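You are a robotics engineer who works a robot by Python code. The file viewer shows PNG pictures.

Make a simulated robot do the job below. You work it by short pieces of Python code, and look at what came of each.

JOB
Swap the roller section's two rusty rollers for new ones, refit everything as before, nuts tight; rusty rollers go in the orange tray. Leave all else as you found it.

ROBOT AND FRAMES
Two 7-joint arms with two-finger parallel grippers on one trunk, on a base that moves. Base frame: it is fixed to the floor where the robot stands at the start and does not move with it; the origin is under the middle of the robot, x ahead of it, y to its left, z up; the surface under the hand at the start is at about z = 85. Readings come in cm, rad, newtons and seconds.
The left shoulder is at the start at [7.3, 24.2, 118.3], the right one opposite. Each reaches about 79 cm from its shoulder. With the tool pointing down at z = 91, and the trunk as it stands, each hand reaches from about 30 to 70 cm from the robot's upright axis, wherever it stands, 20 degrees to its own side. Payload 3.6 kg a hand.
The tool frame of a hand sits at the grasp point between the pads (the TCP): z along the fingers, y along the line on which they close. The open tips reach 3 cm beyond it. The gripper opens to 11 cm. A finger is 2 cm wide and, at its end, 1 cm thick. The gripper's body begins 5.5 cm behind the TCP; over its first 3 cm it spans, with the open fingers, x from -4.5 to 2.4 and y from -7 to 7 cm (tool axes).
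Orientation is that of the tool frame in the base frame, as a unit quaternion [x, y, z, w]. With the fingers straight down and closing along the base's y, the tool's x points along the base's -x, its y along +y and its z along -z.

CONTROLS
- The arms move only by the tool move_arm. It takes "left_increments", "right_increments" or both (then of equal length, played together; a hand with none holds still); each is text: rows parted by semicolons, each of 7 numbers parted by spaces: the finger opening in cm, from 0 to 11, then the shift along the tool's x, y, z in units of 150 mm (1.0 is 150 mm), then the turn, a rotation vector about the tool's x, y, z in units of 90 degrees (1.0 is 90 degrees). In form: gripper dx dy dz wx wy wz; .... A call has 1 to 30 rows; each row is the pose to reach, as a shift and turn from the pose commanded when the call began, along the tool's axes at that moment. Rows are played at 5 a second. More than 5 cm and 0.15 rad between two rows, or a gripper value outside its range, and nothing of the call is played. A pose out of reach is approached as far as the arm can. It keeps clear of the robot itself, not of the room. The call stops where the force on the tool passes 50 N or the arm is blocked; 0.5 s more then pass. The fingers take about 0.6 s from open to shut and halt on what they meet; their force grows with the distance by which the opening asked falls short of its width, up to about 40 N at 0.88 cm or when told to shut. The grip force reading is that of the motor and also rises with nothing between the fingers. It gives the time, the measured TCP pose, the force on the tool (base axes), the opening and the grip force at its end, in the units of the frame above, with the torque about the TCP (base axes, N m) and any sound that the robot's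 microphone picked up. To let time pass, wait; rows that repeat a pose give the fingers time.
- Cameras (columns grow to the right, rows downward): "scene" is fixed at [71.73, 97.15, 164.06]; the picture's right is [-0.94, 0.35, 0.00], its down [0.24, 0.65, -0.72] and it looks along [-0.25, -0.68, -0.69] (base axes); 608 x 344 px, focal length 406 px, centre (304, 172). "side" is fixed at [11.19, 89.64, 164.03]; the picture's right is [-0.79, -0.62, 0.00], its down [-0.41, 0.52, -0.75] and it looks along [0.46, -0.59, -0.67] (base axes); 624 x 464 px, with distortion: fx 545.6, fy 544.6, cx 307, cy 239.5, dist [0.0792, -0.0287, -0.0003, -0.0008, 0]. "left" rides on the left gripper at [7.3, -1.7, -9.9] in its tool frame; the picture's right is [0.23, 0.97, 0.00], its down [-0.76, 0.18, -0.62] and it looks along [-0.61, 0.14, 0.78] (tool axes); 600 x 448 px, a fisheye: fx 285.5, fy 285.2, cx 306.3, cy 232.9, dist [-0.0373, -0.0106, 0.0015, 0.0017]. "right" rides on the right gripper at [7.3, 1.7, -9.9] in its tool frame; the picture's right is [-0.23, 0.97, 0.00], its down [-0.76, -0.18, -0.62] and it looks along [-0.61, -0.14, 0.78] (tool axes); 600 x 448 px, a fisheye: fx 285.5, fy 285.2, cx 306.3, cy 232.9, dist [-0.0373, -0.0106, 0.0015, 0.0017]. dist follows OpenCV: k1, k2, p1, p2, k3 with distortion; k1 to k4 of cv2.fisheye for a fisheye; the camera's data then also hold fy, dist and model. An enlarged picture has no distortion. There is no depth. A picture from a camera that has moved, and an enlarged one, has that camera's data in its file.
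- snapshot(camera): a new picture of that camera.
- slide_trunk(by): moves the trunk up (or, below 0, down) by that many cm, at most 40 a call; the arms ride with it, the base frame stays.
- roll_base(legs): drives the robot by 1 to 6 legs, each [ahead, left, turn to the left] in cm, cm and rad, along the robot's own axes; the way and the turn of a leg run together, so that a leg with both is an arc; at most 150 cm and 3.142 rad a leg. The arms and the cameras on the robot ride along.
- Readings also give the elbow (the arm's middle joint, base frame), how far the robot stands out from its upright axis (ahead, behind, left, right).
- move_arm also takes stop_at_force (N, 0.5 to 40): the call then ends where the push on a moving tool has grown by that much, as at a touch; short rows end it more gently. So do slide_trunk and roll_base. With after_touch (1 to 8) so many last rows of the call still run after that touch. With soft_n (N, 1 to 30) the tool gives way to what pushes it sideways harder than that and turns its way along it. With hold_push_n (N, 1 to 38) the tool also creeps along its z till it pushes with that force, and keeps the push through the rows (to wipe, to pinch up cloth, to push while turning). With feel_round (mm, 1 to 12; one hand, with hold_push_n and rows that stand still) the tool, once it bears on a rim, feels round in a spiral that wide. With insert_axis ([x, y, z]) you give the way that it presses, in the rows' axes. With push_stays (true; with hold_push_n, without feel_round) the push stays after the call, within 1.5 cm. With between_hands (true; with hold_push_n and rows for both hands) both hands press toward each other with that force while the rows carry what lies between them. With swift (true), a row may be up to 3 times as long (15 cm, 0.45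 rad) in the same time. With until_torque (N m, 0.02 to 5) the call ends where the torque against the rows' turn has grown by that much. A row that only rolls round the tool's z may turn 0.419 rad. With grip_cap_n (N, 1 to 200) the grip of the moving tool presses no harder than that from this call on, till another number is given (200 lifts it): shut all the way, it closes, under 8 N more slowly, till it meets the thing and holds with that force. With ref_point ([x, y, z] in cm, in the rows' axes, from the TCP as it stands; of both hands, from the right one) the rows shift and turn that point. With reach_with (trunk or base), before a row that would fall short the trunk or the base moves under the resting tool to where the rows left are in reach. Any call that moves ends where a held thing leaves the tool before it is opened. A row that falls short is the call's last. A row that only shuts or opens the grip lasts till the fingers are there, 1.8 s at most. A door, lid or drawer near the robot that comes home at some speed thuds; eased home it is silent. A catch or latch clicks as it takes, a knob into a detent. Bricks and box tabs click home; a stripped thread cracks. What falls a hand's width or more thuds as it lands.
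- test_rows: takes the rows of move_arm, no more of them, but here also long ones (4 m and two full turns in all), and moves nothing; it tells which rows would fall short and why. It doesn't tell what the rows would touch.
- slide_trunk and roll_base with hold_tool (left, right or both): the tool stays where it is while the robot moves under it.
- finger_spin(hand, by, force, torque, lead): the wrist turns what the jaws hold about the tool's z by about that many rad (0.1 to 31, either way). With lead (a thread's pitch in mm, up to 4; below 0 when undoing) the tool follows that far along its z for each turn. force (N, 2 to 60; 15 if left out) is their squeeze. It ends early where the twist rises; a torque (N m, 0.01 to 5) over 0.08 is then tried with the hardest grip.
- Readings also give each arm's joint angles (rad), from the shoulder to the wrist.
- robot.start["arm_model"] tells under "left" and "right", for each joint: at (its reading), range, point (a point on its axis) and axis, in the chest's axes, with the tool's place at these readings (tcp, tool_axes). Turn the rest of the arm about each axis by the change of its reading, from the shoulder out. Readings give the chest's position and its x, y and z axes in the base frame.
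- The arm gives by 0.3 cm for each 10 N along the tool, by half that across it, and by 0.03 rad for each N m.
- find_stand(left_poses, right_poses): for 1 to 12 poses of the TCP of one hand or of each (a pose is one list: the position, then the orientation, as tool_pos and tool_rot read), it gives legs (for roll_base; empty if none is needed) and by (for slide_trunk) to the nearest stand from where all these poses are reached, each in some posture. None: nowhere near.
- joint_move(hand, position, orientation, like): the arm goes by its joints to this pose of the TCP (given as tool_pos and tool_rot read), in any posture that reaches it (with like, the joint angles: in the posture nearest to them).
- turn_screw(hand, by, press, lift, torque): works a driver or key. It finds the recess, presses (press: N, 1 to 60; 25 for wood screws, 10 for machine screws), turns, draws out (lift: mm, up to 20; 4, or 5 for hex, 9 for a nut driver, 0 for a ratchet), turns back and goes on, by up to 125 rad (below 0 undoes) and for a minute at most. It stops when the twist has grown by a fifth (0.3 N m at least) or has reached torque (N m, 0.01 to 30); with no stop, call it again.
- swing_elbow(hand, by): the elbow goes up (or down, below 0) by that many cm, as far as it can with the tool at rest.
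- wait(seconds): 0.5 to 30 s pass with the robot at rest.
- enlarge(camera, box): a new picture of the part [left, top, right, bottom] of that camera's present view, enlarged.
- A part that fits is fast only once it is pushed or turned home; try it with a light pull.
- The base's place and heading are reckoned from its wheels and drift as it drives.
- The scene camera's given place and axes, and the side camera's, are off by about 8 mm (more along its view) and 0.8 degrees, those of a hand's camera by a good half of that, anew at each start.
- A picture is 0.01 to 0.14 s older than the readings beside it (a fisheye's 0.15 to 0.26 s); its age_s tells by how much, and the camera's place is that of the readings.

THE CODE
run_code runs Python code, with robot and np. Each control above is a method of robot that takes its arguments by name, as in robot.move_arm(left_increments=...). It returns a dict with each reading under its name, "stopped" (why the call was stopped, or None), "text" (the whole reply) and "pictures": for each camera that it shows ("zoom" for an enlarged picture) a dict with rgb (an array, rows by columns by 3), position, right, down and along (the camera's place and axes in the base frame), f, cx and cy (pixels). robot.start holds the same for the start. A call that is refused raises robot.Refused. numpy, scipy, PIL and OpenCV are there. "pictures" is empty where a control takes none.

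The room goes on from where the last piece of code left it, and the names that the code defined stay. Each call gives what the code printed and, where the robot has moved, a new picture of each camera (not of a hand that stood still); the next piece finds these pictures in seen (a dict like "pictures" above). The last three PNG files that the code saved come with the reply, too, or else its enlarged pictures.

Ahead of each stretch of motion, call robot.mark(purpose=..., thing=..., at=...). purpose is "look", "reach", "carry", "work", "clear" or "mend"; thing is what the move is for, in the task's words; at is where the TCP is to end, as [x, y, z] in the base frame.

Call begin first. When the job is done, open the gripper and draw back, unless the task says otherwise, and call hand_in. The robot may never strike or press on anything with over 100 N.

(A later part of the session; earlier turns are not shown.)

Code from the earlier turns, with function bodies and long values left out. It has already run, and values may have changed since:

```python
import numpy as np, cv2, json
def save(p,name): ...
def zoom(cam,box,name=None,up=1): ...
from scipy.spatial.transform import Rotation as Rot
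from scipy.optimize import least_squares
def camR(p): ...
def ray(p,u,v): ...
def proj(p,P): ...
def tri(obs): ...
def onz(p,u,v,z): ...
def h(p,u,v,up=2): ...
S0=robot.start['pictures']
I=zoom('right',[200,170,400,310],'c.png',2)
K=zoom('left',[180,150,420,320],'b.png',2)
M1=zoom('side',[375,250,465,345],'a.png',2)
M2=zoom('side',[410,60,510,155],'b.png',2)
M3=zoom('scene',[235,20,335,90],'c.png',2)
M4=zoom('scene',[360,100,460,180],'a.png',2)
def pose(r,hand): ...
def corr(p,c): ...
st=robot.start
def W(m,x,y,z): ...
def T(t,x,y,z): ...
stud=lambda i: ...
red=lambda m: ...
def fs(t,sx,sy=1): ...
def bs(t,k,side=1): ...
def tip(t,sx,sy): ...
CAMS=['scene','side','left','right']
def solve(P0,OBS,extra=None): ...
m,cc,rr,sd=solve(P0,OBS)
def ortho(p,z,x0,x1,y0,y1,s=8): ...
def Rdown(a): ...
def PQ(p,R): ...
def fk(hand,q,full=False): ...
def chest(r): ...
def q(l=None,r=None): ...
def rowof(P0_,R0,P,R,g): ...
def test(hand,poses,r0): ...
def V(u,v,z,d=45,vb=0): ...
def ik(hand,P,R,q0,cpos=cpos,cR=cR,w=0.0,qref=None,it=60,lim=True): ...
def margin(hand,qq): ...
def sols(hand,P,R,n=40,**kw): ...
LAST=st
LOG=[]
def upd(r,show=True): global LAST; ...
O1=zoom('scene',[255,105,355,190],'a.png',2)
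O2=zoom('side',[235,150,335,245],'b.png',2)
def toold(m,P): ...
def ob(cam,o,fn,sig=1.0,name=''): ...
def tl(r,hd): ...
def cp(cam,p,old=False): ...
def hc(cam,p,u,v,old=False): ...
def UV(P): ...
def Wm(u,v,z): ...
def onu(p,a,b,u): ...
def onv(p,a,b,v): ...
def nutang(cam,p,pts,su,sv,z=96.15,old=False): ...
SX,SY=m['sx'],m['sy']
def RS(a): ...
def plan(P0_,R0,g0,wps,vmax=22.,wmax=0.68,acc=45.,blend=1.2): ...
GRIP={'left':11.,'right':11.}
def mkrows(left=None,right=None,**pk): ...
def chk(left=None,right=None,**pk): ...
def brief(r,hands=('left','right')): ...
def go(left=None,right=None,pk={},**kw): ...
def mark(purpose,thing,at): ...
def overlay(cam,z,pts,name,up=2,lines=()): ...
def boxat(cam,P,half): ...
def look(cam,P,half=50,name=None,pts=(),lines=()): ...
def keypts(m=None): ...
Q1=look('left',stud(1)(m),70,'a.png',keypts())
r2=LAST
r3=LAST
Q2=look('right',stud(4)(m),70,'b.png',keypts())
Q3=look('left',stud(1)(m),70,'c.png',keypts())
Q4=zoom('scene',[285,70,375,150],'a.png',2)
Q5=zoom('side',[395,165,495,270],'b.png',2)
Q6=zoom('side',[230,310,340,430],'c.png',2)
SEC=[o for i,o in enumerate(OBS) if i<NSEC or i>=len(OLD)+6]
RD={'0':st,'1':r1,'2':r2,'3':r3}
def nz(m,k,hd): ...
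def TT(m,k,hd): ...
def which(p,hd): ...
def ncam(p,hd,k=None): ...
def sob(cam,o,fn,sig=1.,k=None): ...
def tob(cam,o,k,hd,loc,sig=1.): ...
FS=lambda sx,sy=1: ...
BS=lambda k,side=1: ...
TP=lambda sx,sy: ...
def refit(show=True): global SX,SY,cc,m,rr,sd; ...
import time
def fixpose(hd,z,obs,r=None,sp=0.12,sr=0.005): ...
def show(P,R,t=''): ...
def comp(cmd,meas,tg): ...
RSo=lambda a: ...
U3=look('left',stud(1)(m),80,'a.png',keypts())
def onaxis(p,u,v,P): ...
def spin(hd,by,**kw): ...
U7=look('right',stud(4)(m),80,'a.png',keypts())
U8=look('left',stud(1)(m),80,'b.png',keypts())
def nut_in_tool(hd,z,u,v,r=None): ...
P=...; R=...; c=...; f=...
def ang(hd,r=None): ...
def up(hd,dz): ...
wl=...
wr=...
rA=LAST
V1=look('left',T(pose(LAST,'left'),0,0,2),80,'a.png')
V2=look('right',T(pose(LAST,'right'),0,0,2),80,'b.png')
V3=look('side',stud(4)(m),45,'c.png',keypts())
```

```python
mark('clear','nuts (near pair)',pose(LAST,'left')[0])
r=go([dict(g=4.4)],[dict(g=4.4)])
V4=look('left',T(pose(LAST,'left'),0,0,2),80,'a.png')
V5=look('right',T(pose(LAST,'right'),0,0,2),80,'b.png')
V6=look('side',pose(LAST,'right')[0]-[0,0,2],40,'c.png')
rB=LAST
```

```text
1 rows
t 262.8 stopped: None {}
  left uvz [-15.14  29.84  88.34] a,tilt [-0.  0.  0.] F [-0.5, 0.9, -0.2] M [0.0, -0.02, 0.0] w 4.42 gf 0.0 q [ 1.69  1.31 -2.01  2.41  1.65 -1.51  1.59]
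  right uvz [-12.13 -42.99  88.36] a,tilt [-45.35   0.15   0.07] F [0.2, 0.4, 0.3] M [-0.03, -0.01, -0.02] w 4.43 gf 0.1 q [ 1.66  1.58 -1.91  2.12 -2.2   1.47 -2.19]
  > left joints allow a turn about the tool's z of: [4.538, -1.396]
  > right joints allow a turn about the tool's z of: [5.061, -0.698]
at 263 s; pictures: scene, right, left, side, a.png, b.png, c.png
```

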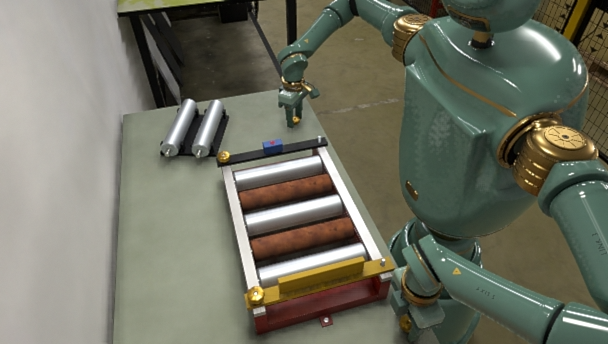

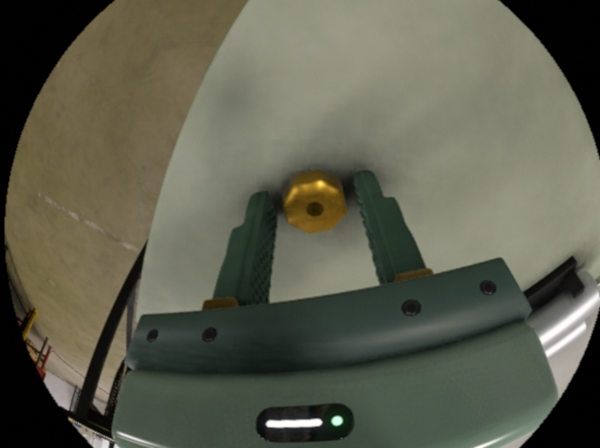

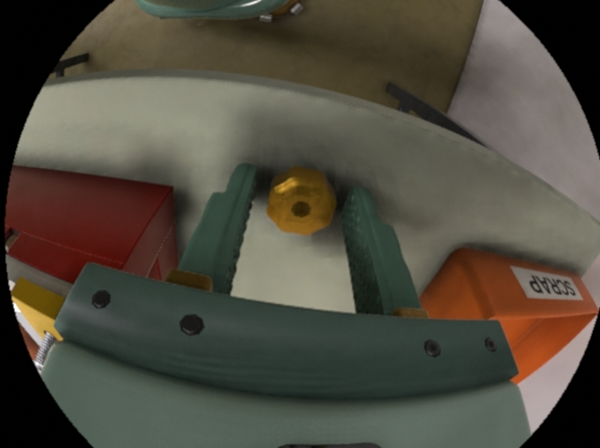

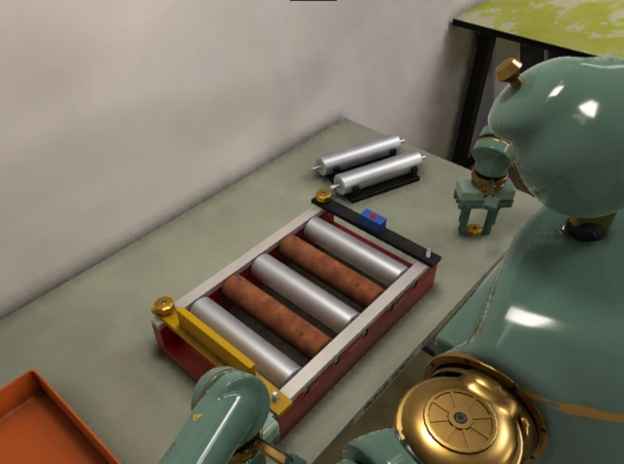

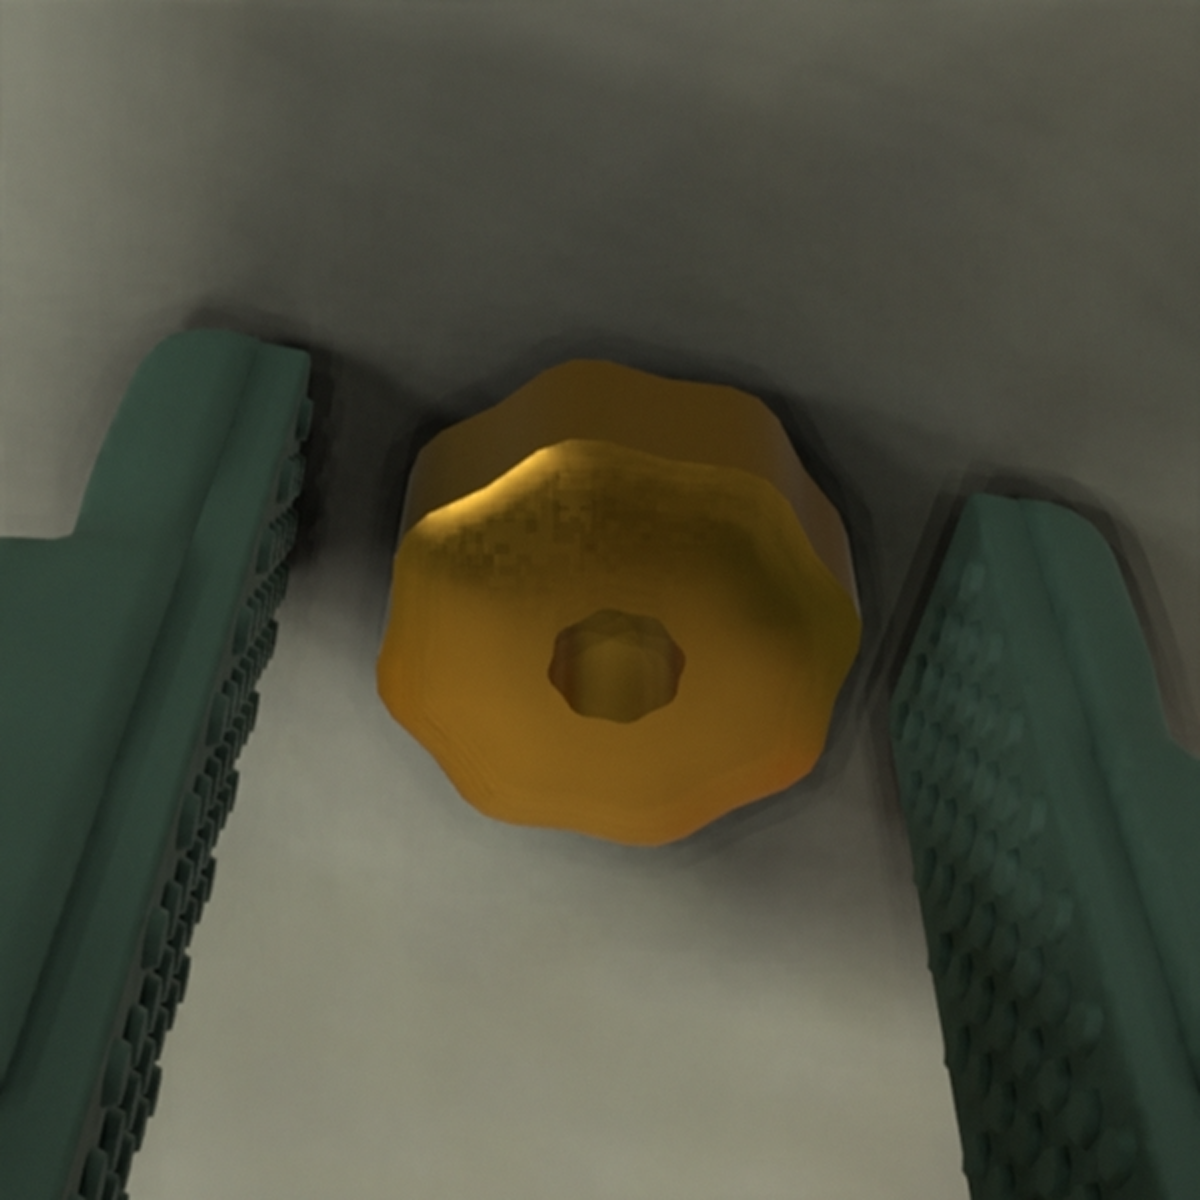

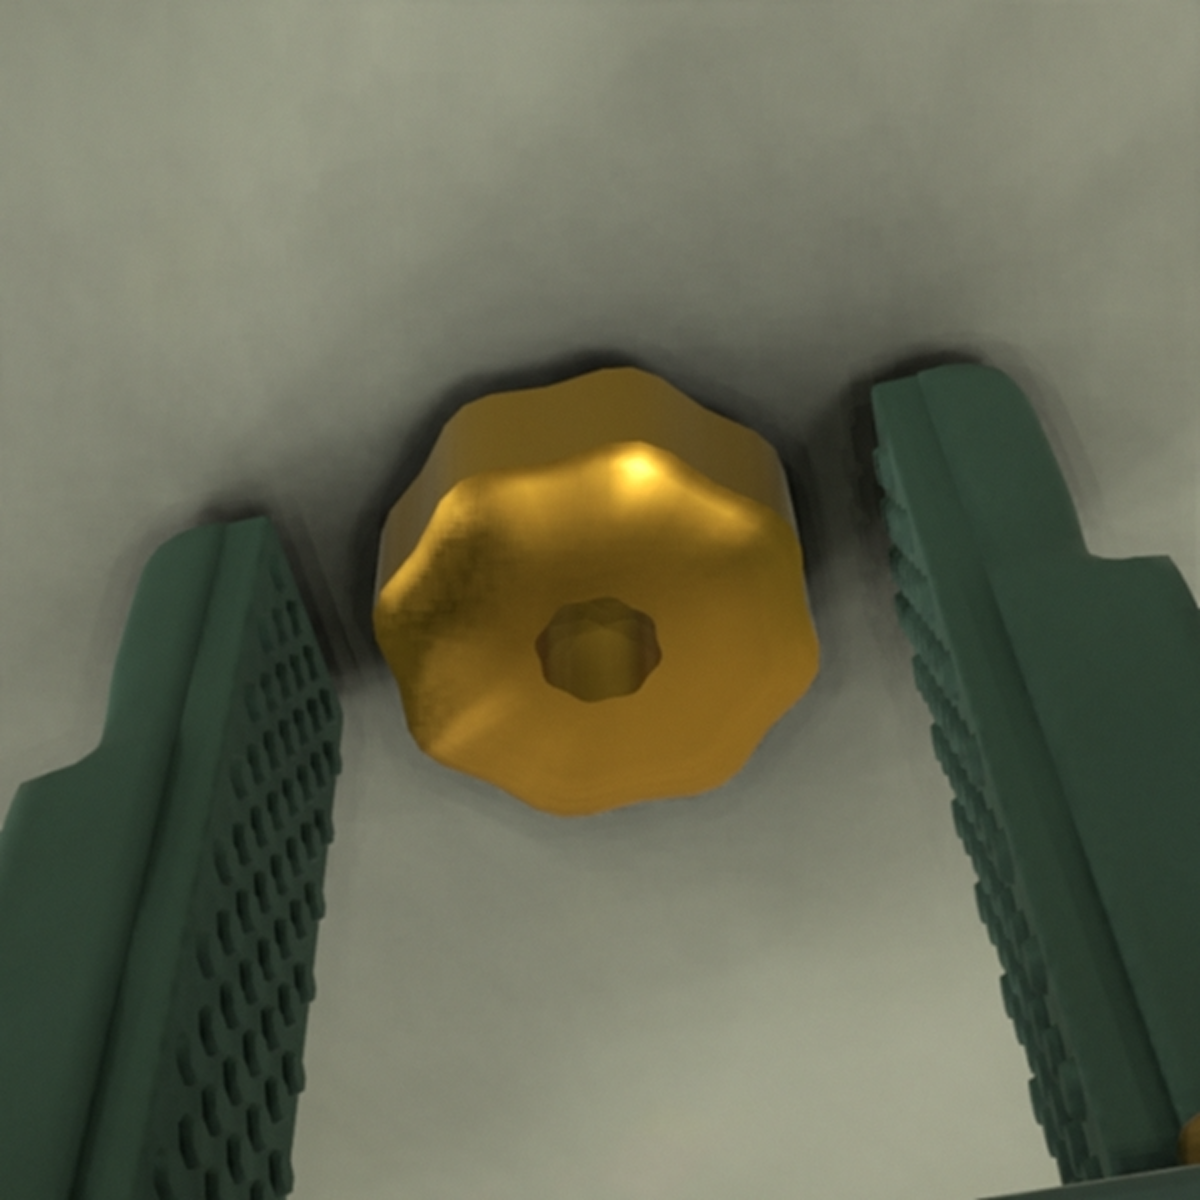

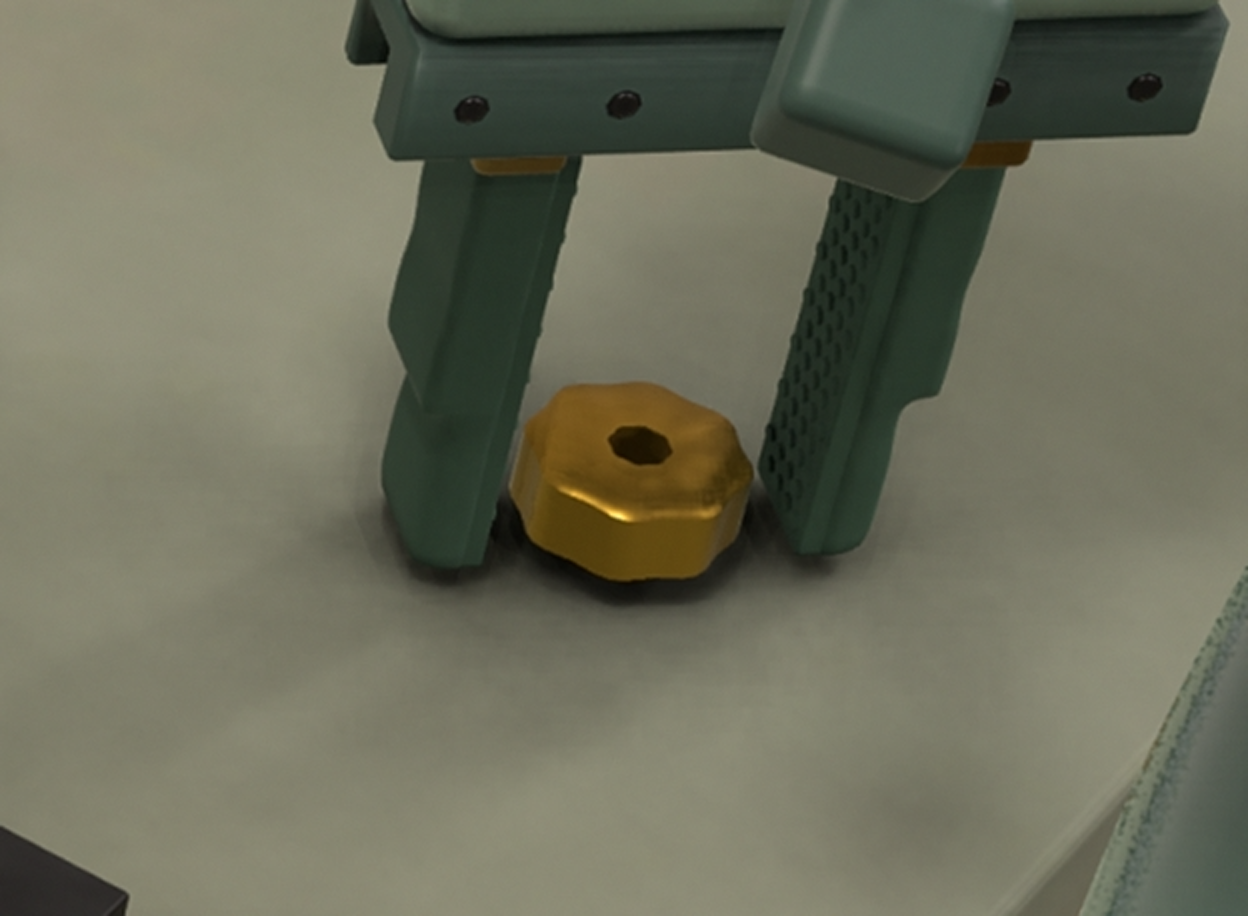

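```python
NUT={}
NUT[1]=dict(p=onz(*hc('left',V4,617,666),86.82),a=ang('left',rA),tcp=pose(rA,'left')[0])
NUT[4]=dict(p=onz(*hc('right',V5,598,649),86.82),a=ang('right',rA),tcp=pose(rA,'right')[0])
for k in NUT: print(k,UV(NUT[k]['p']),UV(NUT[k]['tcp']))
print('nut4 tri',UV(tri([hc('right',V5,598,649),hc('side',V6,640,445)])[0]))
print(nut_in_tool('left',V1,640,672,rA),nut_in_tool('left',V4,617,666),nut_in_tool('right',V2,622,682,rA),nut_in_tool('right',V5,598,649))
ZN=97.95
wl=[dict(p=up('left',4),v=12),dict(p=Wm(-10,30,101),R=RS(-15)),dict(p=Wm(SX-2,23,103),R=RS(-60)),dict(p=Wm(SX,SY,102.3),R=RS(-65)),dict(p=Wm(SX,SY,ZN),v=6)]
wr=[dict(p=up('right',4),v=12),dict(p=Wm(0,-33,101),R=RS(-80)),dict(p=Wm(SX,-SY,102.5),R=RS(-114)),dict(p=Wm(SX,-SY,ZN),v=6)]
r=chk(wl,wr,blend=.9)
if 'every row' in r['text']:
    mark('reach','nuts (far pair)',wl[-1]['p'])
    r=go(wl,wr,pk=dict(blend=.9))
    U1=look('left',stud(2)(m),80,'a.png',keypts())
    U2=look('right',stud(3)(m),80,'b.png',keypts())
```

```text
1 [-15.17  29.89  86.82] [-15.19  29.84  88.31]
4 [-12.21 -42.88  86.82] [-12.1  -42.96  88.33]
nut4 tri [-12.11 -42.94  86.73]
[0.04 0.18 1.51] [0.01 0.05 1.55] [-0.02  0.13  1.37] [ 0.   -0.    1.72]
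16 rows: every row is in reach
16 rows
t 267.0 stopped: None {}
  left uvz [12.55 20.78 97.98] a,tilt [-65.08  -0.02  -0.26] F [0.1, -0.3, -0.4] M [0.0, 0.0, 0.0] w 4.42 gf 0.0 q [ 1.72  0.53 -1.62  1.25  2.17 -1.85  0.16]
  right uvz [ 12.93 -20.55  97.91] a,tilt [-113.75    0.12    0.22] F [0.2, -0.9, 0.0] M [-0.02, 0.01, 0.01] w 4.43 gf 0.1 q [ 1.74  0.55 -1.65  1.28 -2.11  1.82 -0.99]
  > left joints allow a turn about the tool's z of: [3.491, -3.316]
  > right joints allow a turn about the tool's z of: [4.363, -2.094]
at 267 s; pictures: scene, right, left, side, a.png, b.png
```

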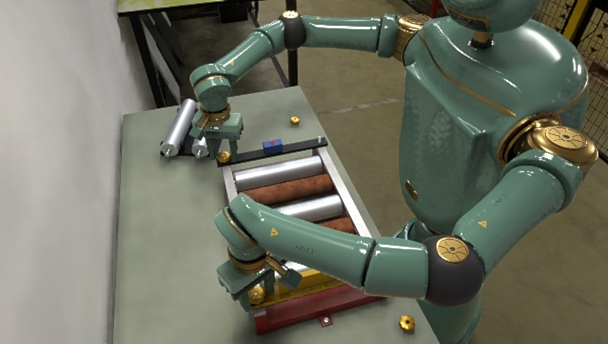

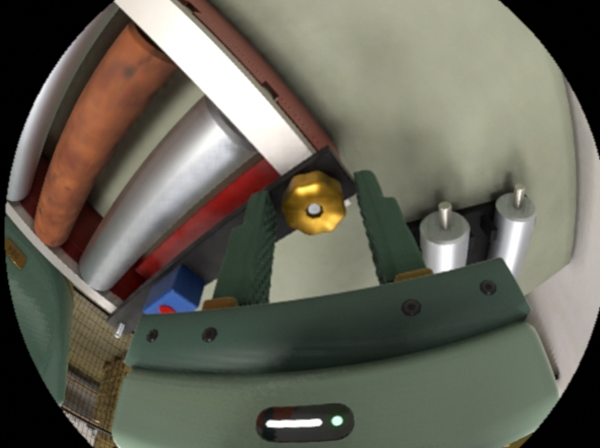

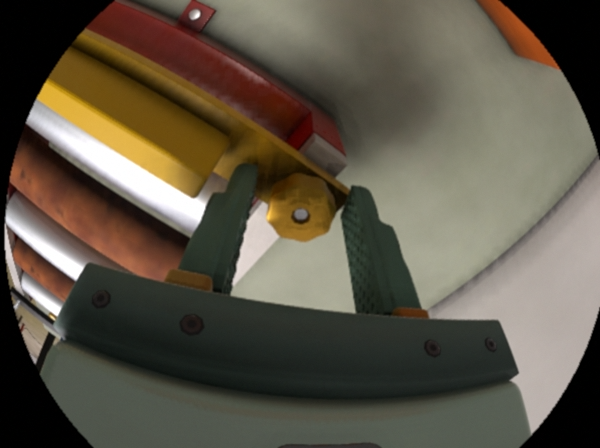

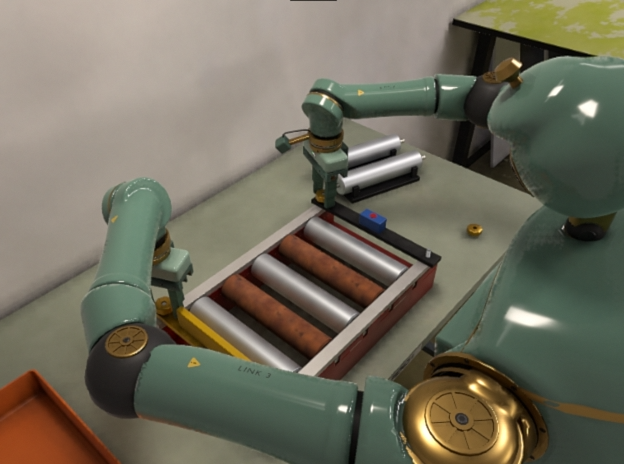

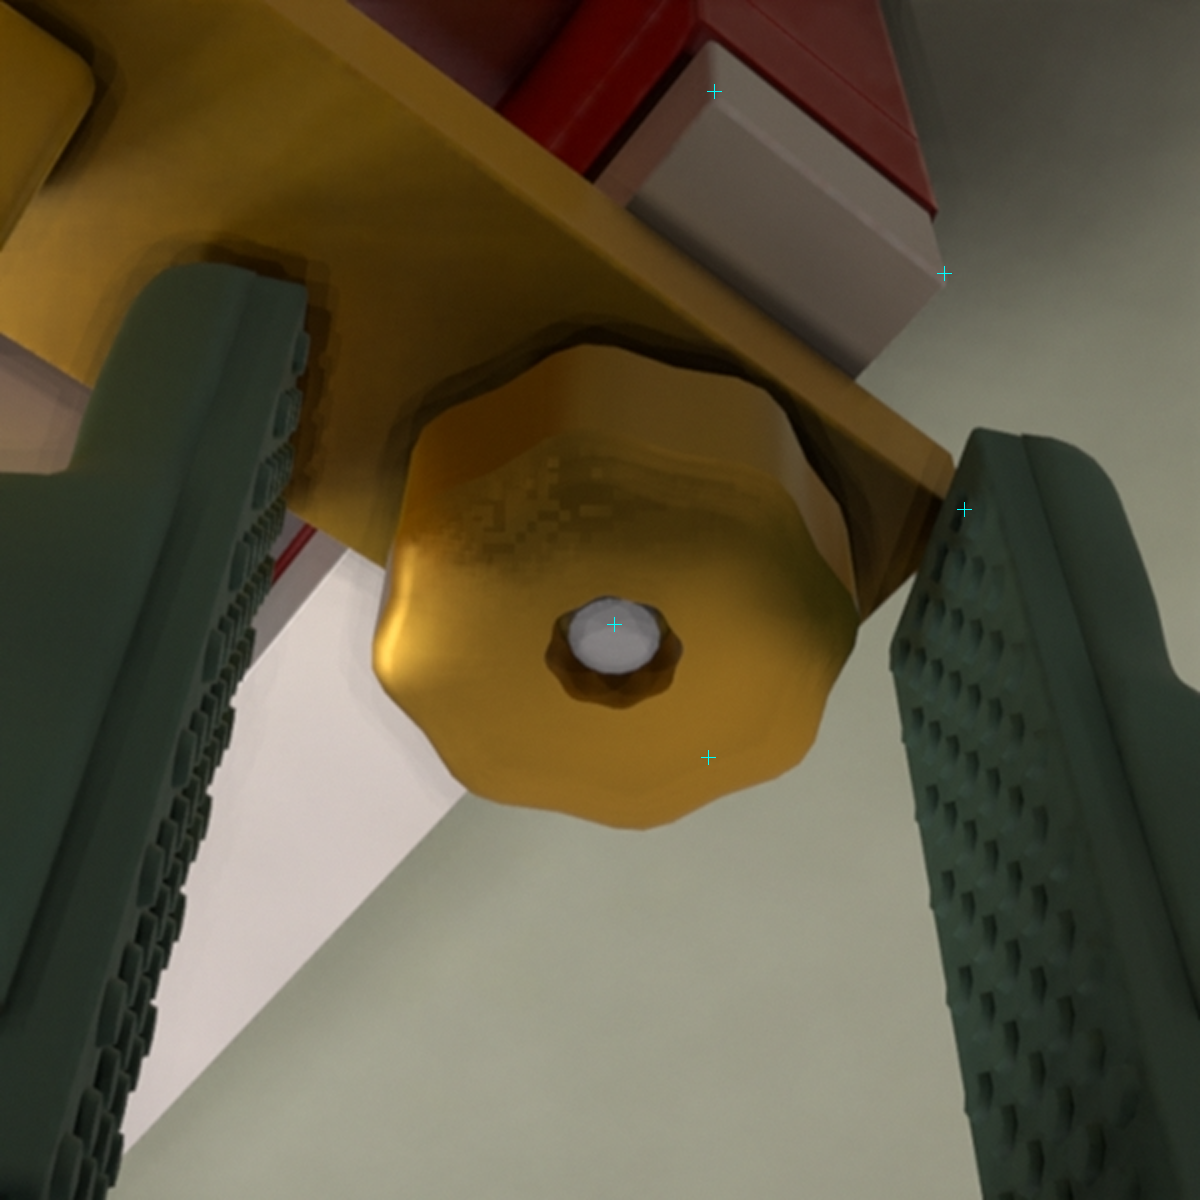

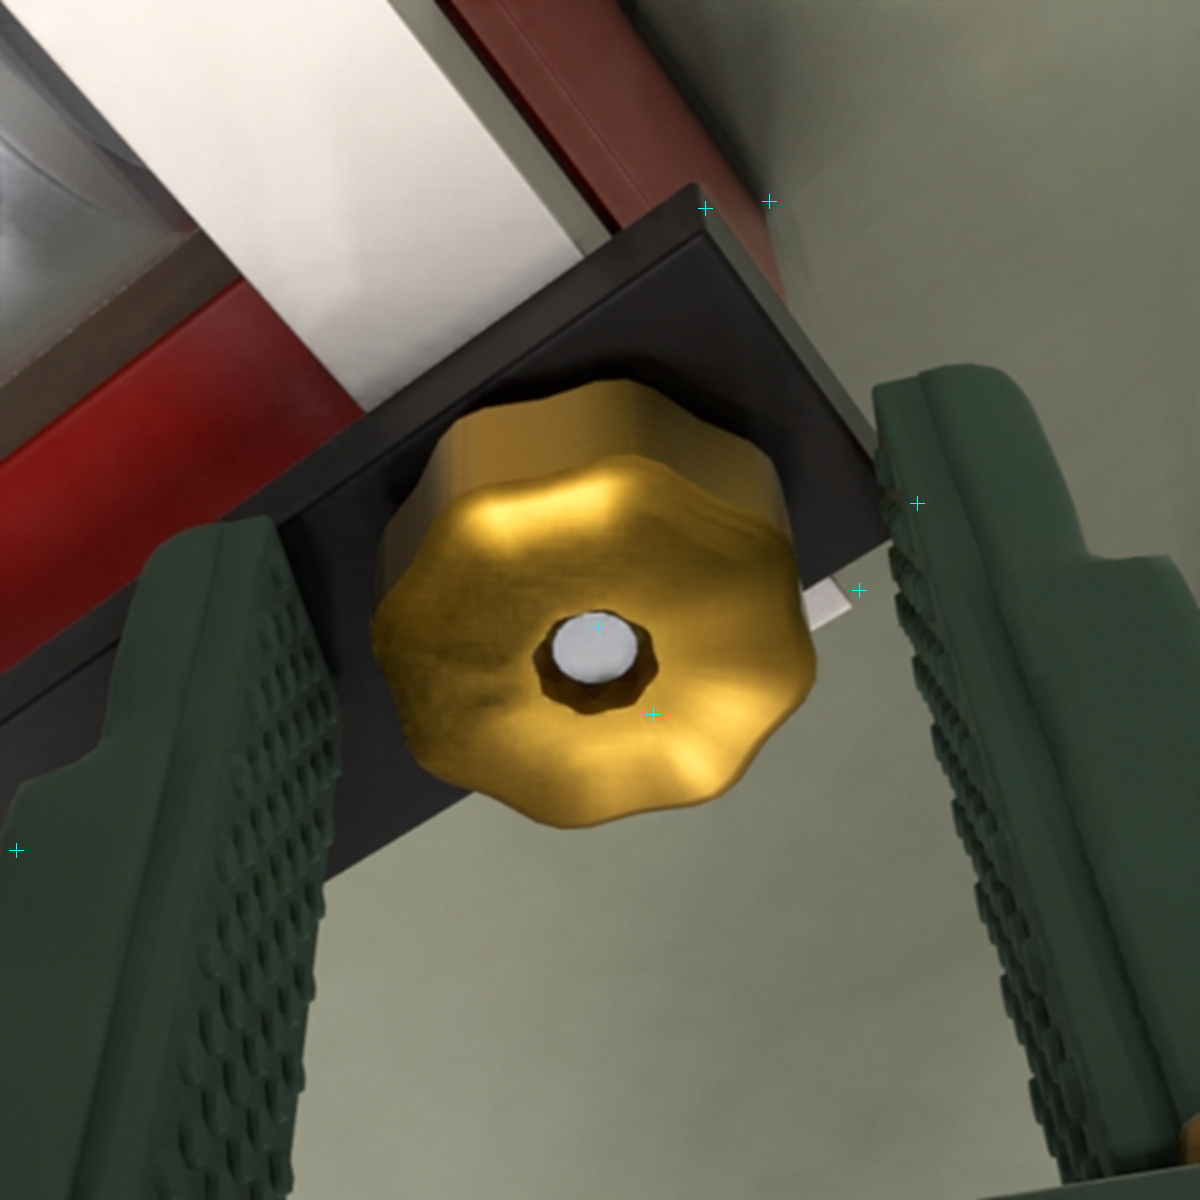

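```python
s2=onz(*hc('left',U1,614,634),m['zs']); s3=onz(*hc('right',U2,594,647),m['zs']); print(UV(s2),UV(s3))
s2=(s2+stud(2)(m))/2; s3=(s3+stud(3)(m))/2
mark('work','nut (far left)',[s2[0],s2[1],98.8])
r=go([dict(p=[s2[0],s2[1],ZN],R=RS(-65),g=3.7,v=3)],[dict(p=[s3[0],s3[1],ZN],R=RS(-114),g=3.7,v=3)])
r=spin('left',-31,force=15,torque=1.5,lead=-1.25)
U1=look('left',stud(2)(m),80,'a.png',keypts())
```

```text
[12.95 20.43 96.26] [ 12.78 -20.62  96.26]
2 rows
t 268.3 stopped: None {}
  left uvz [12.94 20.38 97.99] a,tilt [-64.92   0.08   0.35] F [0.2, 0.2, 0.5] M [-0.01, -0.02, 0.01] w 3.72 gf 0.2 q [ 1.72  0.52 -1.62  1.24  2.16 -1.84  0.17]
  right uvz [ 12.63 -20.53  97.96] a,tilt [-114.16   -0.22    0.12] F [-0.2, 1.0, 0.3] M [0.01, -0.01, -0.03] w 3.71 gf 0.1 q [ 1.74  0.54 -1.65  1.28 -2.11  1.82 -0.98]
  > left joints allow a turn about the tool's z of: [3.491, -3.316]
  > right joints allow a turn about the tool's z of: [4.363, -2.094]
t 331.2 stopped: None {}
  left uvz [12.76 20.5  98.46] a,tilt [105.09  -0.64  -0.1 ] F [-0.5, 0.2, -0.2] M [-0.01, -0.02, 0.03] w 4.45 gf 0.0 q [ 1.92  0.48 -1.96  1.24  2.32 -1.63  3.02]
  > fingers rolled: -15.533
  > strokes: 6
wall 89
at 331 s; pictures: scene, right, left, side, a.png
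```

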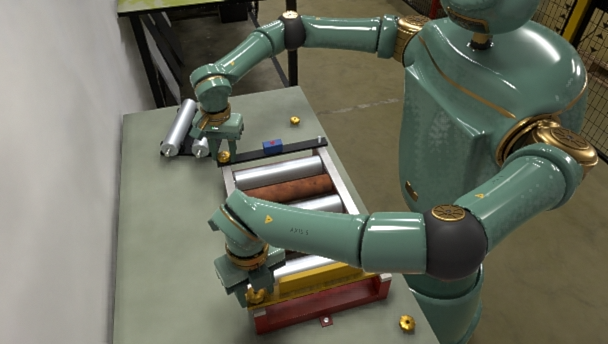

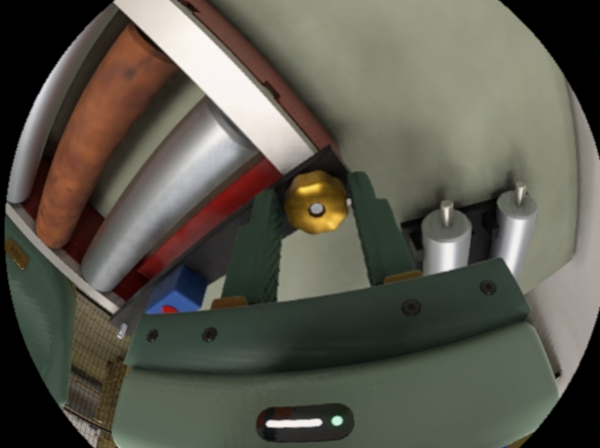

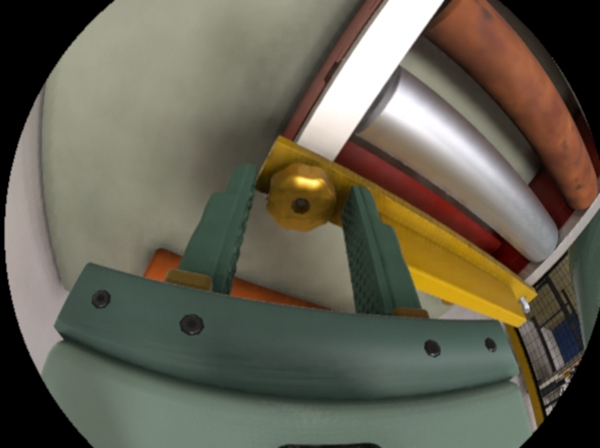

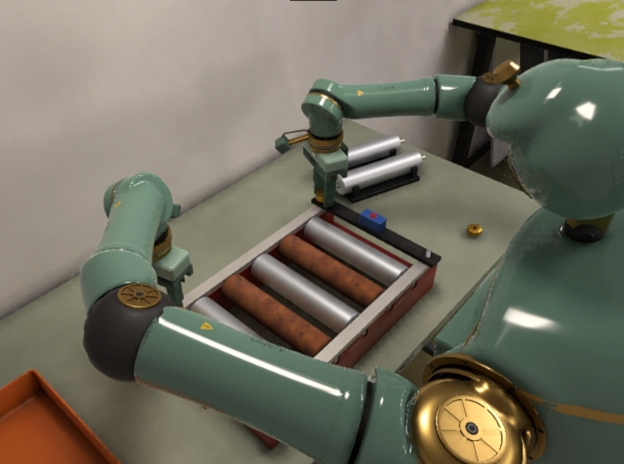

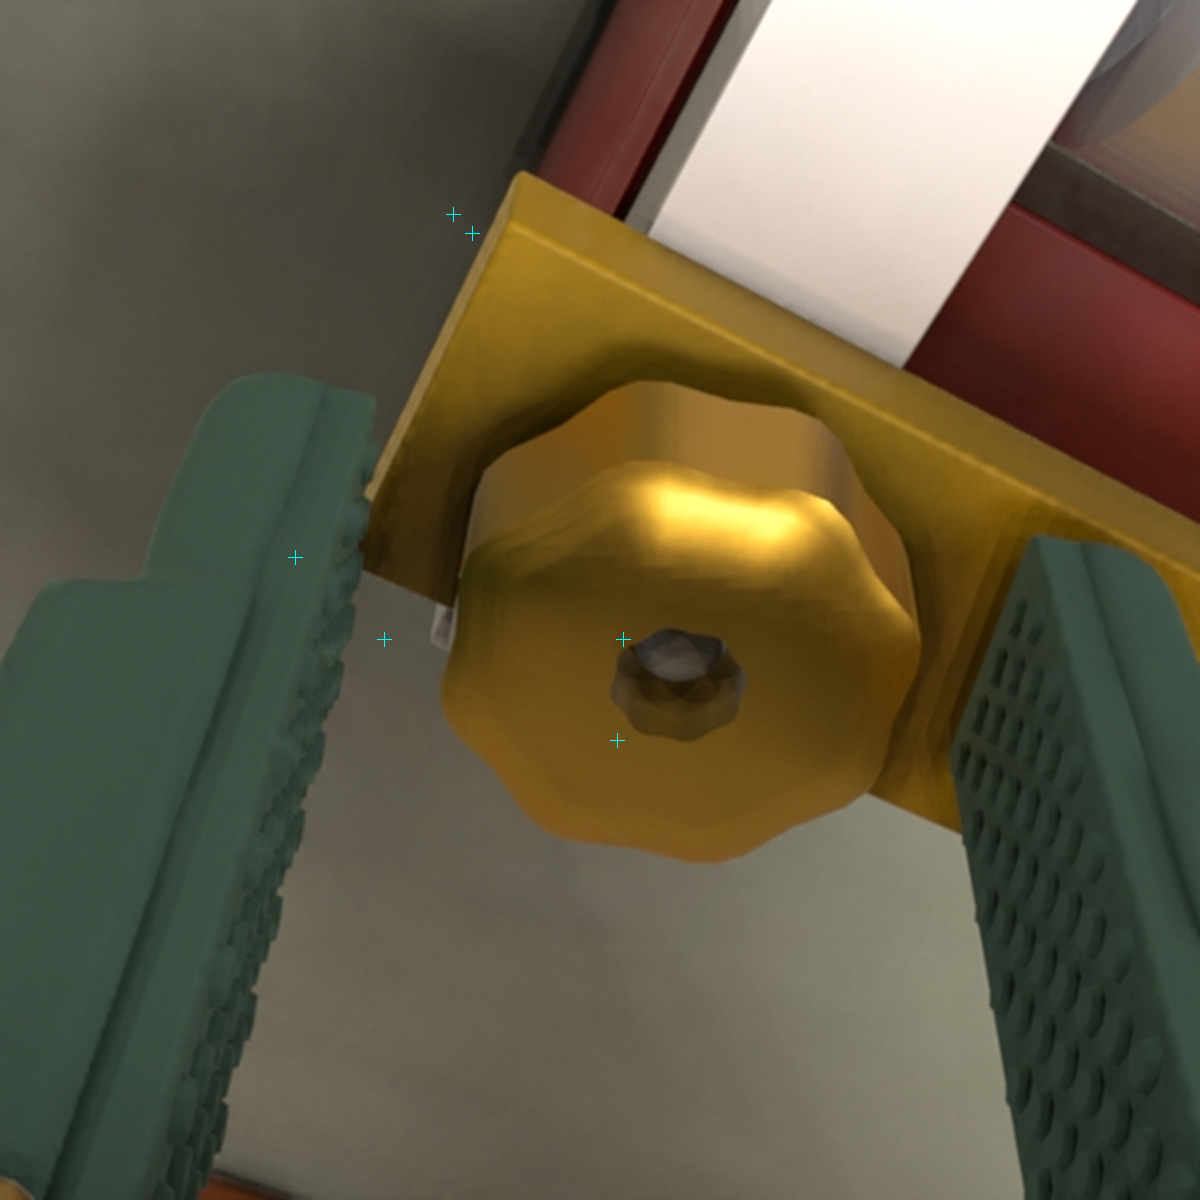

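```python
def mount(z,r,hd):
    P,R=pose(r,hd); return R.T@(np.array(z['position'])-P),(R.T@camR(z)).T.ravel()
np.set_printoptions(precision=3)
for nme,z,r_,hd in (('V1',V1,rA,'left'),('V4',V4,rB,'left'),('U1',U1,LAST,'left'),('Q3',Q3,r3,'left'),('Q1',Q1,r2,'left'),('K',K,st,'left'),('V2',V2,rA,'right'),('V5',V5,rB,'right'),('Q2',Q2,r3,'right')):
    print(nme,*mount(z,r_,hd),z['f'],z['cx'],z['cy'])
r=robot.enlarge(camera='left',box=[220,130,380,290]); print(r['text']); print(r.keys())
np.set_printoptions(precision=2)
```

```text
V1 [ 7.525 -1.679 -9.973] [ 0.228  0.973  0.002 -0.762  0.18  -0.622 -0.606  0.141  0.783] 977.4 336.9 413.6
V4 [  7.535  -1.86  -10.05 ] [ 0.229  0.973 -0.002 -0.762  0.178 -0.623 -0.606  0.144  0.782] 978.9 325.1 413.3
U1 [ 7.432 -1.597 -9.812] [ 0.23   0.973 -0.    -0.761  0.18  -0.623 -0.607  0.144  0.782] 970.5 357.0 433.2
Q3 [  7.439  -1.878 -10.037] [ 0.226  0.974  0.    -0.764  0.177 -0.62  -0.604  0.14   0.785] 1096.4 319.2 563.6
Q1 [ 7.327 -1.726 -9.897] [ 0.224  0.974 -0.    -0.763  0.175 -0.622 -0.607  0.139  0.783] 1030.9 323.5 657.6
K [ 7.386 -1.815 -9.944] [ 0.228  0.974  0.002 -0.761  0.179 -0.624 -0.608  0.141  0.782] 639.0 318.1 294.1
V2 [ 7.163  1.783 -9.839] [-0.226  0.974  0.    -0.762 -0.177 -0.624 -0.607 -0.141  0.782] 979.7 280.9 409.4
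V5 [ 7.132  1.651 -9.73 ] [-0.227  0.974  0.001 -0.762 -0.177 -0.623 -0.607 -0.143  0.782] 979.7 269.1 405.6
Q2 [ 7.349  1.679 -9.99 ] [-0.226  0.974  0.001 -0.761 -0.176 -0.624 -0.607 -0.142  0.782] 1079.3 278.8 595.6
3.45 times; it has an f, cx and cy of its own
dict_keys(['stopped', 'text', '3.45 times; it has an f, cx and cy of its own', 'pictures'])
at 331 s; pictures: 125_zoom.png
```

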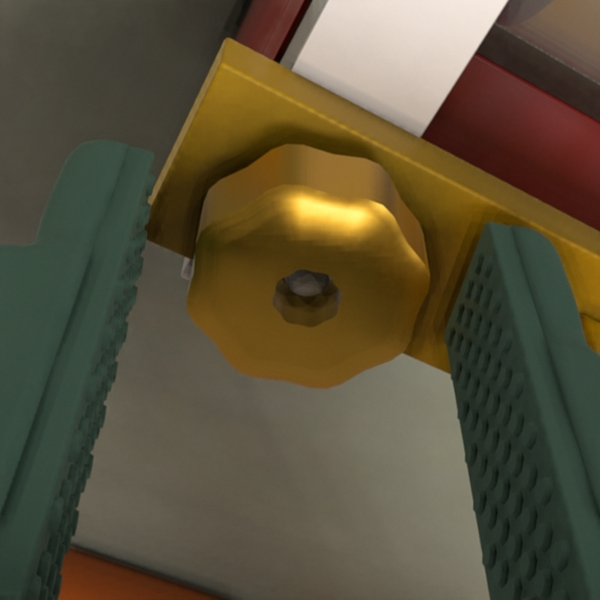

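```python
MP={'left':np.array([7.33,-1.72,-9.9]),'right':np.array([7.3,1.72,-9.9])}
def _on(M): U_,_,Vt=np.linalg.svd(M); return U_@Vt
MR={'left':_on(np.array([[.227,.974,0],[-.762,.178,-.623],[-.606,.142,.783]]).T),'right':_on(np.array([[-.227,.974,0],[-.762,-.178,-.623],[-.606,-.142,.783]]).T)}
def picpose(z,hd):
    R=_on(camR(z))@MR[hd].T; return np.array(z['position'])-R@MP[hd],R
def best(hd,r=None,z=None):
    r=r or LAST; P,R=pose(r,hd)
    if z is None: z=r['pictures'].get(hd) if r.get('pictures') else None
    if z is None: return P,R
    P2,R2=picpose(z,hd); return (P+P2)/2,_on(R+R2)
def mkcam(z,pos,R):
    q={k:z[k] for k in('f','cx','cy','fy','dist','model') if k in z}; q['position']=pos; q['right'],q['down'],q['along']=R.T; return q
PICS=[]; PRI={}
def addpic(cam,z,r,key,sec=(),tool=(),old=False,up=2):
    """sec: ((u,v),fn,sig); tool: ((u,v),hand,loc,sig)"""
    hs=set([cam] if cam in('left','right') else [])|{t[1] for t in tool}
    for hd in hs:
        if (key,hd) not in PRI or cam==hd: PRI[(key,hd)]=best(hd,r,z if cam==hd else None)+(r[hd+'_gripper_width'],)
    uv=np.array([h(0,*o[0],up)[1:] for o in list(sec)+list(tool)]); sg=np.array([o[-1] for o in list(sec)+list(tool)],float)
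    PICS.append(dict(cam=cam,z=z,key=key,sec=list(sec),tool=list(tool),old=old,uv=uv,sg=sg))
# carry over the section points
grp={}
for cam,(p,u,v),fn,sig,name in SEC: grp.setdefault(id(p),(cam,p,[]))[2].append(((u,v),fn,sig))
for cam,p,lst in grp.values():
    k='f' if cam in('scene','side') else which(p,cam)
    addpic(cam,p,RD.get(k),k,sec=lst,old='done',up=1)
for cam,z,k,hd,a,b in (('side',M1,'0','left',(425,458),(498,497)),('scene',M4,'0','left',(665,367),(708,357)),('side',M2,'0','right',(360,480),(414,497)),('scene',M3,'0','right',(489,312),(531,305)),('scene',O1,'1','right',(528,392),(577,383)),('side',O2,'1','right',(362,450),(414,480))):
    addpic(cam,z,RD[k],k,tool=[(a,hd,FS(-1),1),(b,hd,FS(1),1)])
RD['B']=rB
for cam,z,k,hd,side,lst in (('side',M1,'0','left',1,{2:(733,366),1:(810,274)}),('side',M2,'0','right',1,{2:(581,397),1:(632,355),-1:(753,258),-2:(802,219)}),('scene',M4,'0','left',-1,{2:(551,265),1:(507,214)}),('scene',M3,'0','right',-1,{2:(387,218),1:(365,188)}),('side',O2,'1','right',1,{2:(616,364),1:(710,303)}),
   ('scene',Q4,'3','right',1,{2:(365,236),-1:(617,249),-2:(691,254)}),('side',Q5,'3','right',1,{2:(369,131),1:(429,187),-1:(582,329),-2:(648,391)}),('side',Q6,'3','left',1,{1:(328,322),-1:(610,407),-2:(729,442)}),('side',V6,'B','right',1,{2:(472,109),1:(624,104),-2:(1145,87)})):
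    addpic(cam,z,RD[k],k,tool=[(uv,hd,BS(j,side),1) for j,uv in lst.items()])
addpic('left',S0['left'],st,'0',tool=[(uv,'left',BS(j),1.) for j,uv in zip((-2,-1,1,2),((100,298),(191,323),(432,348),(490,344)))],up=1)
addpic('right',S0['right'],st,'0',tool=[(uv,'right',BS(j),1.) for j,uv in zip((-2,-1,1,2),((151,335),(209,334),(411,307),(488,287)))],up=1)
for cam,z,k,hd,lst in (('side',M2,'0','right',{(-1,-1):(584,586),(1,-1):(668,611)}),('scene',M3,'0','right',{(-1,-1):(364,375),(1,-1):(429,364)}),
   ('right',I,'0','right',{(1,-1):(100,386),(-1,-1):(180,540)}),('left',K,'0','left',{(1,-1):(77,209),(-1,-1):(84,377),(1,1):(1128,431),(-1,1):(1057,568)}),
   ('right',Q2,'3','right',{(1,-1):(221,875),(-1,-1):(303,1095),(1,1):(971,714)}),('left',Q3,'3','left',{(1,-1):(208,585),(1,1):(1042,762),(-1,1):(946,1010)}),
   ('left',V4,'B','left',{(1,-1):(310,351),(1,1):(973,493),(-1,1):(890,715)}),('right',V5,'B','right',{(1,-1):(267,516),(-1,-1):(343,712),(1,1):(871,385)}),
   ('scene',Q4,'3','right',{(1,1):(440,479),(1,-1):(611,489)}),('side',Q5,'3','right',{(1,1):(420,531),(-1,1):(496,506),(1,-1):(567,682)}),('side',Q6,'3','left',{(1,-1):(656,655)}),('side',V6,'B','right',{(1,1):(485,565),(1,-1):(797,554)})):
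    addpic(cam,z,RD[k],k,tool=[(uv,hd,TP(*s),2.) for s,uv in lst.items()])
def SP(f): return lambda m:W(m,*f(m))
BC=lambda a,b,c,zk:(lambda m:W(m,a*m['bx'],b*m['sy']+c*m['bw'],m[zk]))
SC=lambda a,b,c,zk='zst':(lambda m:W(m,a*m['sx']+c*m['stw'],b*m['sty'],m[zk]))
FC=lambda a,b:(lambda m:W(m,a*m['fx'],b*m['fy'],m['zt']))
addpic('left',Q1,r2,'2',sec=[((618,687),stud(1),1.5),((352,622),BC(-1,1,-1,'zy'),2),((665,121),FC(-1,1),2),((867,441),SC(-1,1,1),2)])
addpic('left',Q3,r3,'3',sec=[((612,655),stud(1),1.5),((283,561),BC(-1,1,-1,'zy'),2),((916,330),SC(-1,1,1),2)])
addpic('right',Q2,r3,'3',sec=[((629,638),stud(4),1.5),((344,565),BC(-1,-1,1,'zb'),2),((536,800),BC(-1,-1,-1,'zb'),2),((853,657),SC(-1,-1,1),2)])
addpic('side',V3,None,'f',sec=[((639,465),stud(4),1.),((693,679),BC(-1,-1,1,'zb'),1),((809,567),BC(-1,-1,-1,'zb'),1)])
def findr(t): return min(LOG,key=lambda r:abs(r['time']-t))
addpic('left',U3,findr(46.5),'46',sec=[((619,634),stud(1),2),((937,266),SC(-1,1,1),2),((686,100),SC(-1,1,-1),3),((485,135),BC(-1,1,1,'zst'),2)])
addpic('left',U8,findr(258.3),'258',sec=[((808,268),BC(-1,1,-1,'zy'),2),((803,222),BC(-1,1,-1,'zst'),2)])
addpic('right',U7,findr(258.3),'258',sec=[((463,245),BC(-1,-1,-1,'zb'),2),((835,324),BC(-1,-1,1,'zb'),2),((322,287),SC(-1,-1,-1),2),((283,518),SC(-1,-1,1),2)])
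addpic('right',U2,findr(267.0),'267',sec=[((594,647),stud(3),1.5),((704,230),BC(1,-1,1,'zb'),2),((696,181),BC(1,-1,1,'zst'),2),((853,607),SC(1,-1,1),2)])
addpic('left',U1,LAST,'331',sec=[((513,222),BC(1,1,-1,'zy'),2),((521,171),BC(1,1,-1,'zst'),2),((428,640),SC(1,1,1),4)])
MK=[k for k in m if k[0]!='n' and k!='sxm']
def solve2():
    global m,cc,TRUE
    pk=sorted(PRI); nm=len(MK); m0=dict(m)
    def unpack(x):
        mm=dict(zip(MK,x[:nm])); c={n:x[nm+6*i:nm+6*i+6] for i,n in enumerate(CAMS)}; N=x[nm+24:].reshape(-1,6)
        Rn=Rot.from_rotvec(N[:,3:]).as_matrix()
        return mm,c,{k:(PRI[k][0]+N[i,:3],Rn[i]@PRI[k][1],PRI[k][2]) for i,k in enumerate(pk)},N
    def res(x):
        mm,c,tp,N=unpack(x); Rc={n:Rot.from_rotvec(c[n][3:]).as_matrix() for n in CAMS}; out=[]
        for pc in PICS:
            cam,z,key=pc['cam'],pc['z'],pc['key']; fixed=cam in('scene','side')
            if fixed: R=camR(z); pos=np.array(z['position'])
            else: P,Rt,_=tp[(key,cam)]; R=Rt@MR[cam]; pos=P+Rt@MP[cam]
            q=mkcam(z,pos+R@c[cam][:3],R@Rc[cam]); X=[]
            for uv,fn,sg in pc['sec']:
                P=fn(mm); X.append(toold(mm,P) if (fixed and pc['old']!='done') else P)
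            for uv,hd,loc,sg in pc['tool']:
                t=tp[(key,hd)]; P=T(t,*loc(mm,t[2])); X.append(toold(mm,P) if (fixed and key!='0') else P)
            out.append(((proj(q,np.array(X))-pc['uv'])/pc['sg'][:,None]).ravel())
        for n in CAMS:
            k=1 if n in('scene','side') else .55
            out+=[c[n][:3]/(np.array([.6,.6,1.0])*k),c[n][3:]/(0.010*k)]
        out+=[(N[:,:3]/.08).ravel(),(N[:,3:]/.0025).ravel(),[(mm['tz']-3)/.03],[(mm[k]-m0[k])/5 for k in MK]]
        return np.concatenate(out)
    x0=np.r_[[m[k] for k in MK],np.concatenate([cc[n] for n in CAMS]),np.zeros(6*len(pk))]
    s=least_squares(res,x0,loss='soft_l1',x_scale='jac',max_nfev=25)
    m,cc,TRUE,N=unpack(s.x); sd=np.sqrt(np.diag(np.linalg.pinv(s.jac.T@s.jac)))
    print({k:(round(float(m[k]),3),round(float(sd[i]),3)) for i,k in enumerate(MK)})
    for i,k in enumerate(pk): print(k,N[i,:3],np.degrees(N[i,3:]))
    for c in CAMS: print(c,cc[c][:3],np.degrees(cc[c][3:]))
    n=sum(pc['uv'].size for pc in PICS); print('rms',np.sqrt((s.fun[:n]**2).mean()),np.abs(s.fun[:n]).max())
t0=time.time(); solve2(); print(time.time()-t0); SX,SY=m['sx'],m['sy']
_cpfix=cp
def toolcam(hd,z,P=np.zeros(3),Rt=np.eye(3)):
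    R=Rt@MR[hd]; q=mkcam(z,P+Rt@MP[hd]+R@cc[hd][:3],R@Rot.from_rotvec(cc[hd][3:]).as_matrix()); q['rgb']=z['rgb']; return q
def cp(cam,p,old=False,r=None):
    if cam in('scene','side'): return _cpfix(cam,p)
    P,R=best(cam,r or p.get('r',LAST),p); return toolcam(cam,p,P,R)
def tray(hd,z,u,v): return ray(*h(toolcam(hd,z),u,v))
def tonz(hd,z,u,v,zt): o,d=tray(hd,z,u,v); return o+d*(zt-o[2])/d[2]
def nut_in_tool(hd,z,u,v):
    o,d=tray(hd,z,u,v); t=-(o[:2]@d[:2])/(d[:2]@d[:2]); return o+t*d
for a in (('left',U8,640,757),('left',V1,640,672),('left',V4,617,666),('right',U7,606,714),('right',V2,622,682),('right',V5,598,649)): print(nut_in_tool(*a))
```

```text
{'x0': (53.451, 0.033), 'y0': (38.332, 0.031), 'yaw': (-0.058, 0.001), 'zt': (84.966, 0.065), 'sx': (12.895, 0.019), 'sy': (20.503, 0.024), 'zs': (96.242, 0.052), 'fx': (14.09, 0.026), 'fy': (22.976, 0.033), 'stw': (1.08, 0.009), 'sty': (22.977, 0.029), 'zst': (93.641, 0.054), 'zr': (92.478, 0.066), 'bx': (14.962, 0.021), 'bw': (1.474, 0.009), 'zy': (94.609, 0.058), 'zb': (94.589, 0.054), 'finx': (8.441, 0.04), 'finw': (0.483, 0.048), 'zf': (98.508, 0.09), 'zred': (97.296, 0.062), 'lug': (24.222, 0.058), 'zlug': (85.69, 0.116), 'fa': (0.551, 0.012), 'fb': (1.634, 0.039), 'fc': (-4.841, 0.048), 's1': (2.517, 0.012), 's2': (4.588, 0.014), 'sxx': (2.327, 0.018), 'sz': (-6.398, 0.043), 'dx': (-0.264, 0.075), 'dy': (-0.462, 0.107), 'dth': (0.0, 0.002), 'tx': (0.962, 0.009), 'ty': (0.087, 0.011), 'tz': (2.998, 0.03)}
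('0', 'left') [ 0.01  0.03 -0.03] [ 0.02  0.03 -0.  ]
('0', 'right') [-0.   -0.04 -0.  ] [ 0.03 -0.03 -0.02]
('1', 'left') [ 0.01 -0.07  0.02] [-0.05 -0.02 -0.01]
('1', 'right') [0.07 0.03 0.01] [-0.    0.01 -0.02]
('2', 'left') [ 0.   -0.   -0.03] [-0.02 -0.03 -0.01]
('2', 'right') [-0.06  0.01  0.01] [0.03 0.03 0.03]
('258', 'left') [-0.04 -0.03 -0.01] [-0.01  0.    0.  ]
('258', 'right') [-0.04  0.02 -0.01] [0.01 0.   0.02]
('267', 'right') [-0.01  0.03  0.  ] [0.01 0.01 0.04]
('3', 'left') [0.01 0.01 0.01] [-0.05  0.06  0.  ]
('3', 'right') [-0.1   0.02  0.01] [-0.03  0.04 -0.03]
('331', 'left') [0.11 0.03 0.01] [ 0.01 -0.01  0.02]
('46', 'left') [ 0.02 -0.04 -0.  ] [-0.   -0.01 -0.  ]
('B', 'left') [-0. -0. -0.] [0. 0. 0.]
('B', 'right') [ 0.03 -0.01  0.02] [-0.    0.02  0.  ]
scene [ 0.33  0.16 -0.73] [ 0.27 -0.88 -0.21]
side [-0.13  0.19 -1.87] [ 0.17 -0.28 -0.21]
left [ 0.2  -0.18  0.95] [-0.13  0.14  0.07]
right [-0.48 -0.24 -0.35] [-0.04  0.16  0.31]
rms 0.43412013269682526 2.3241326926253976
20.436883687973022
[-0.   -0.01  1.42]
[0.   0.   1.42]
[0.   0.   1.48]
[-0.    0.    1.46]
[-0.    0.    1.46]
[-0.    0.01  1.78]
at 331 s; pictures: none, as the robot has not moved
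```

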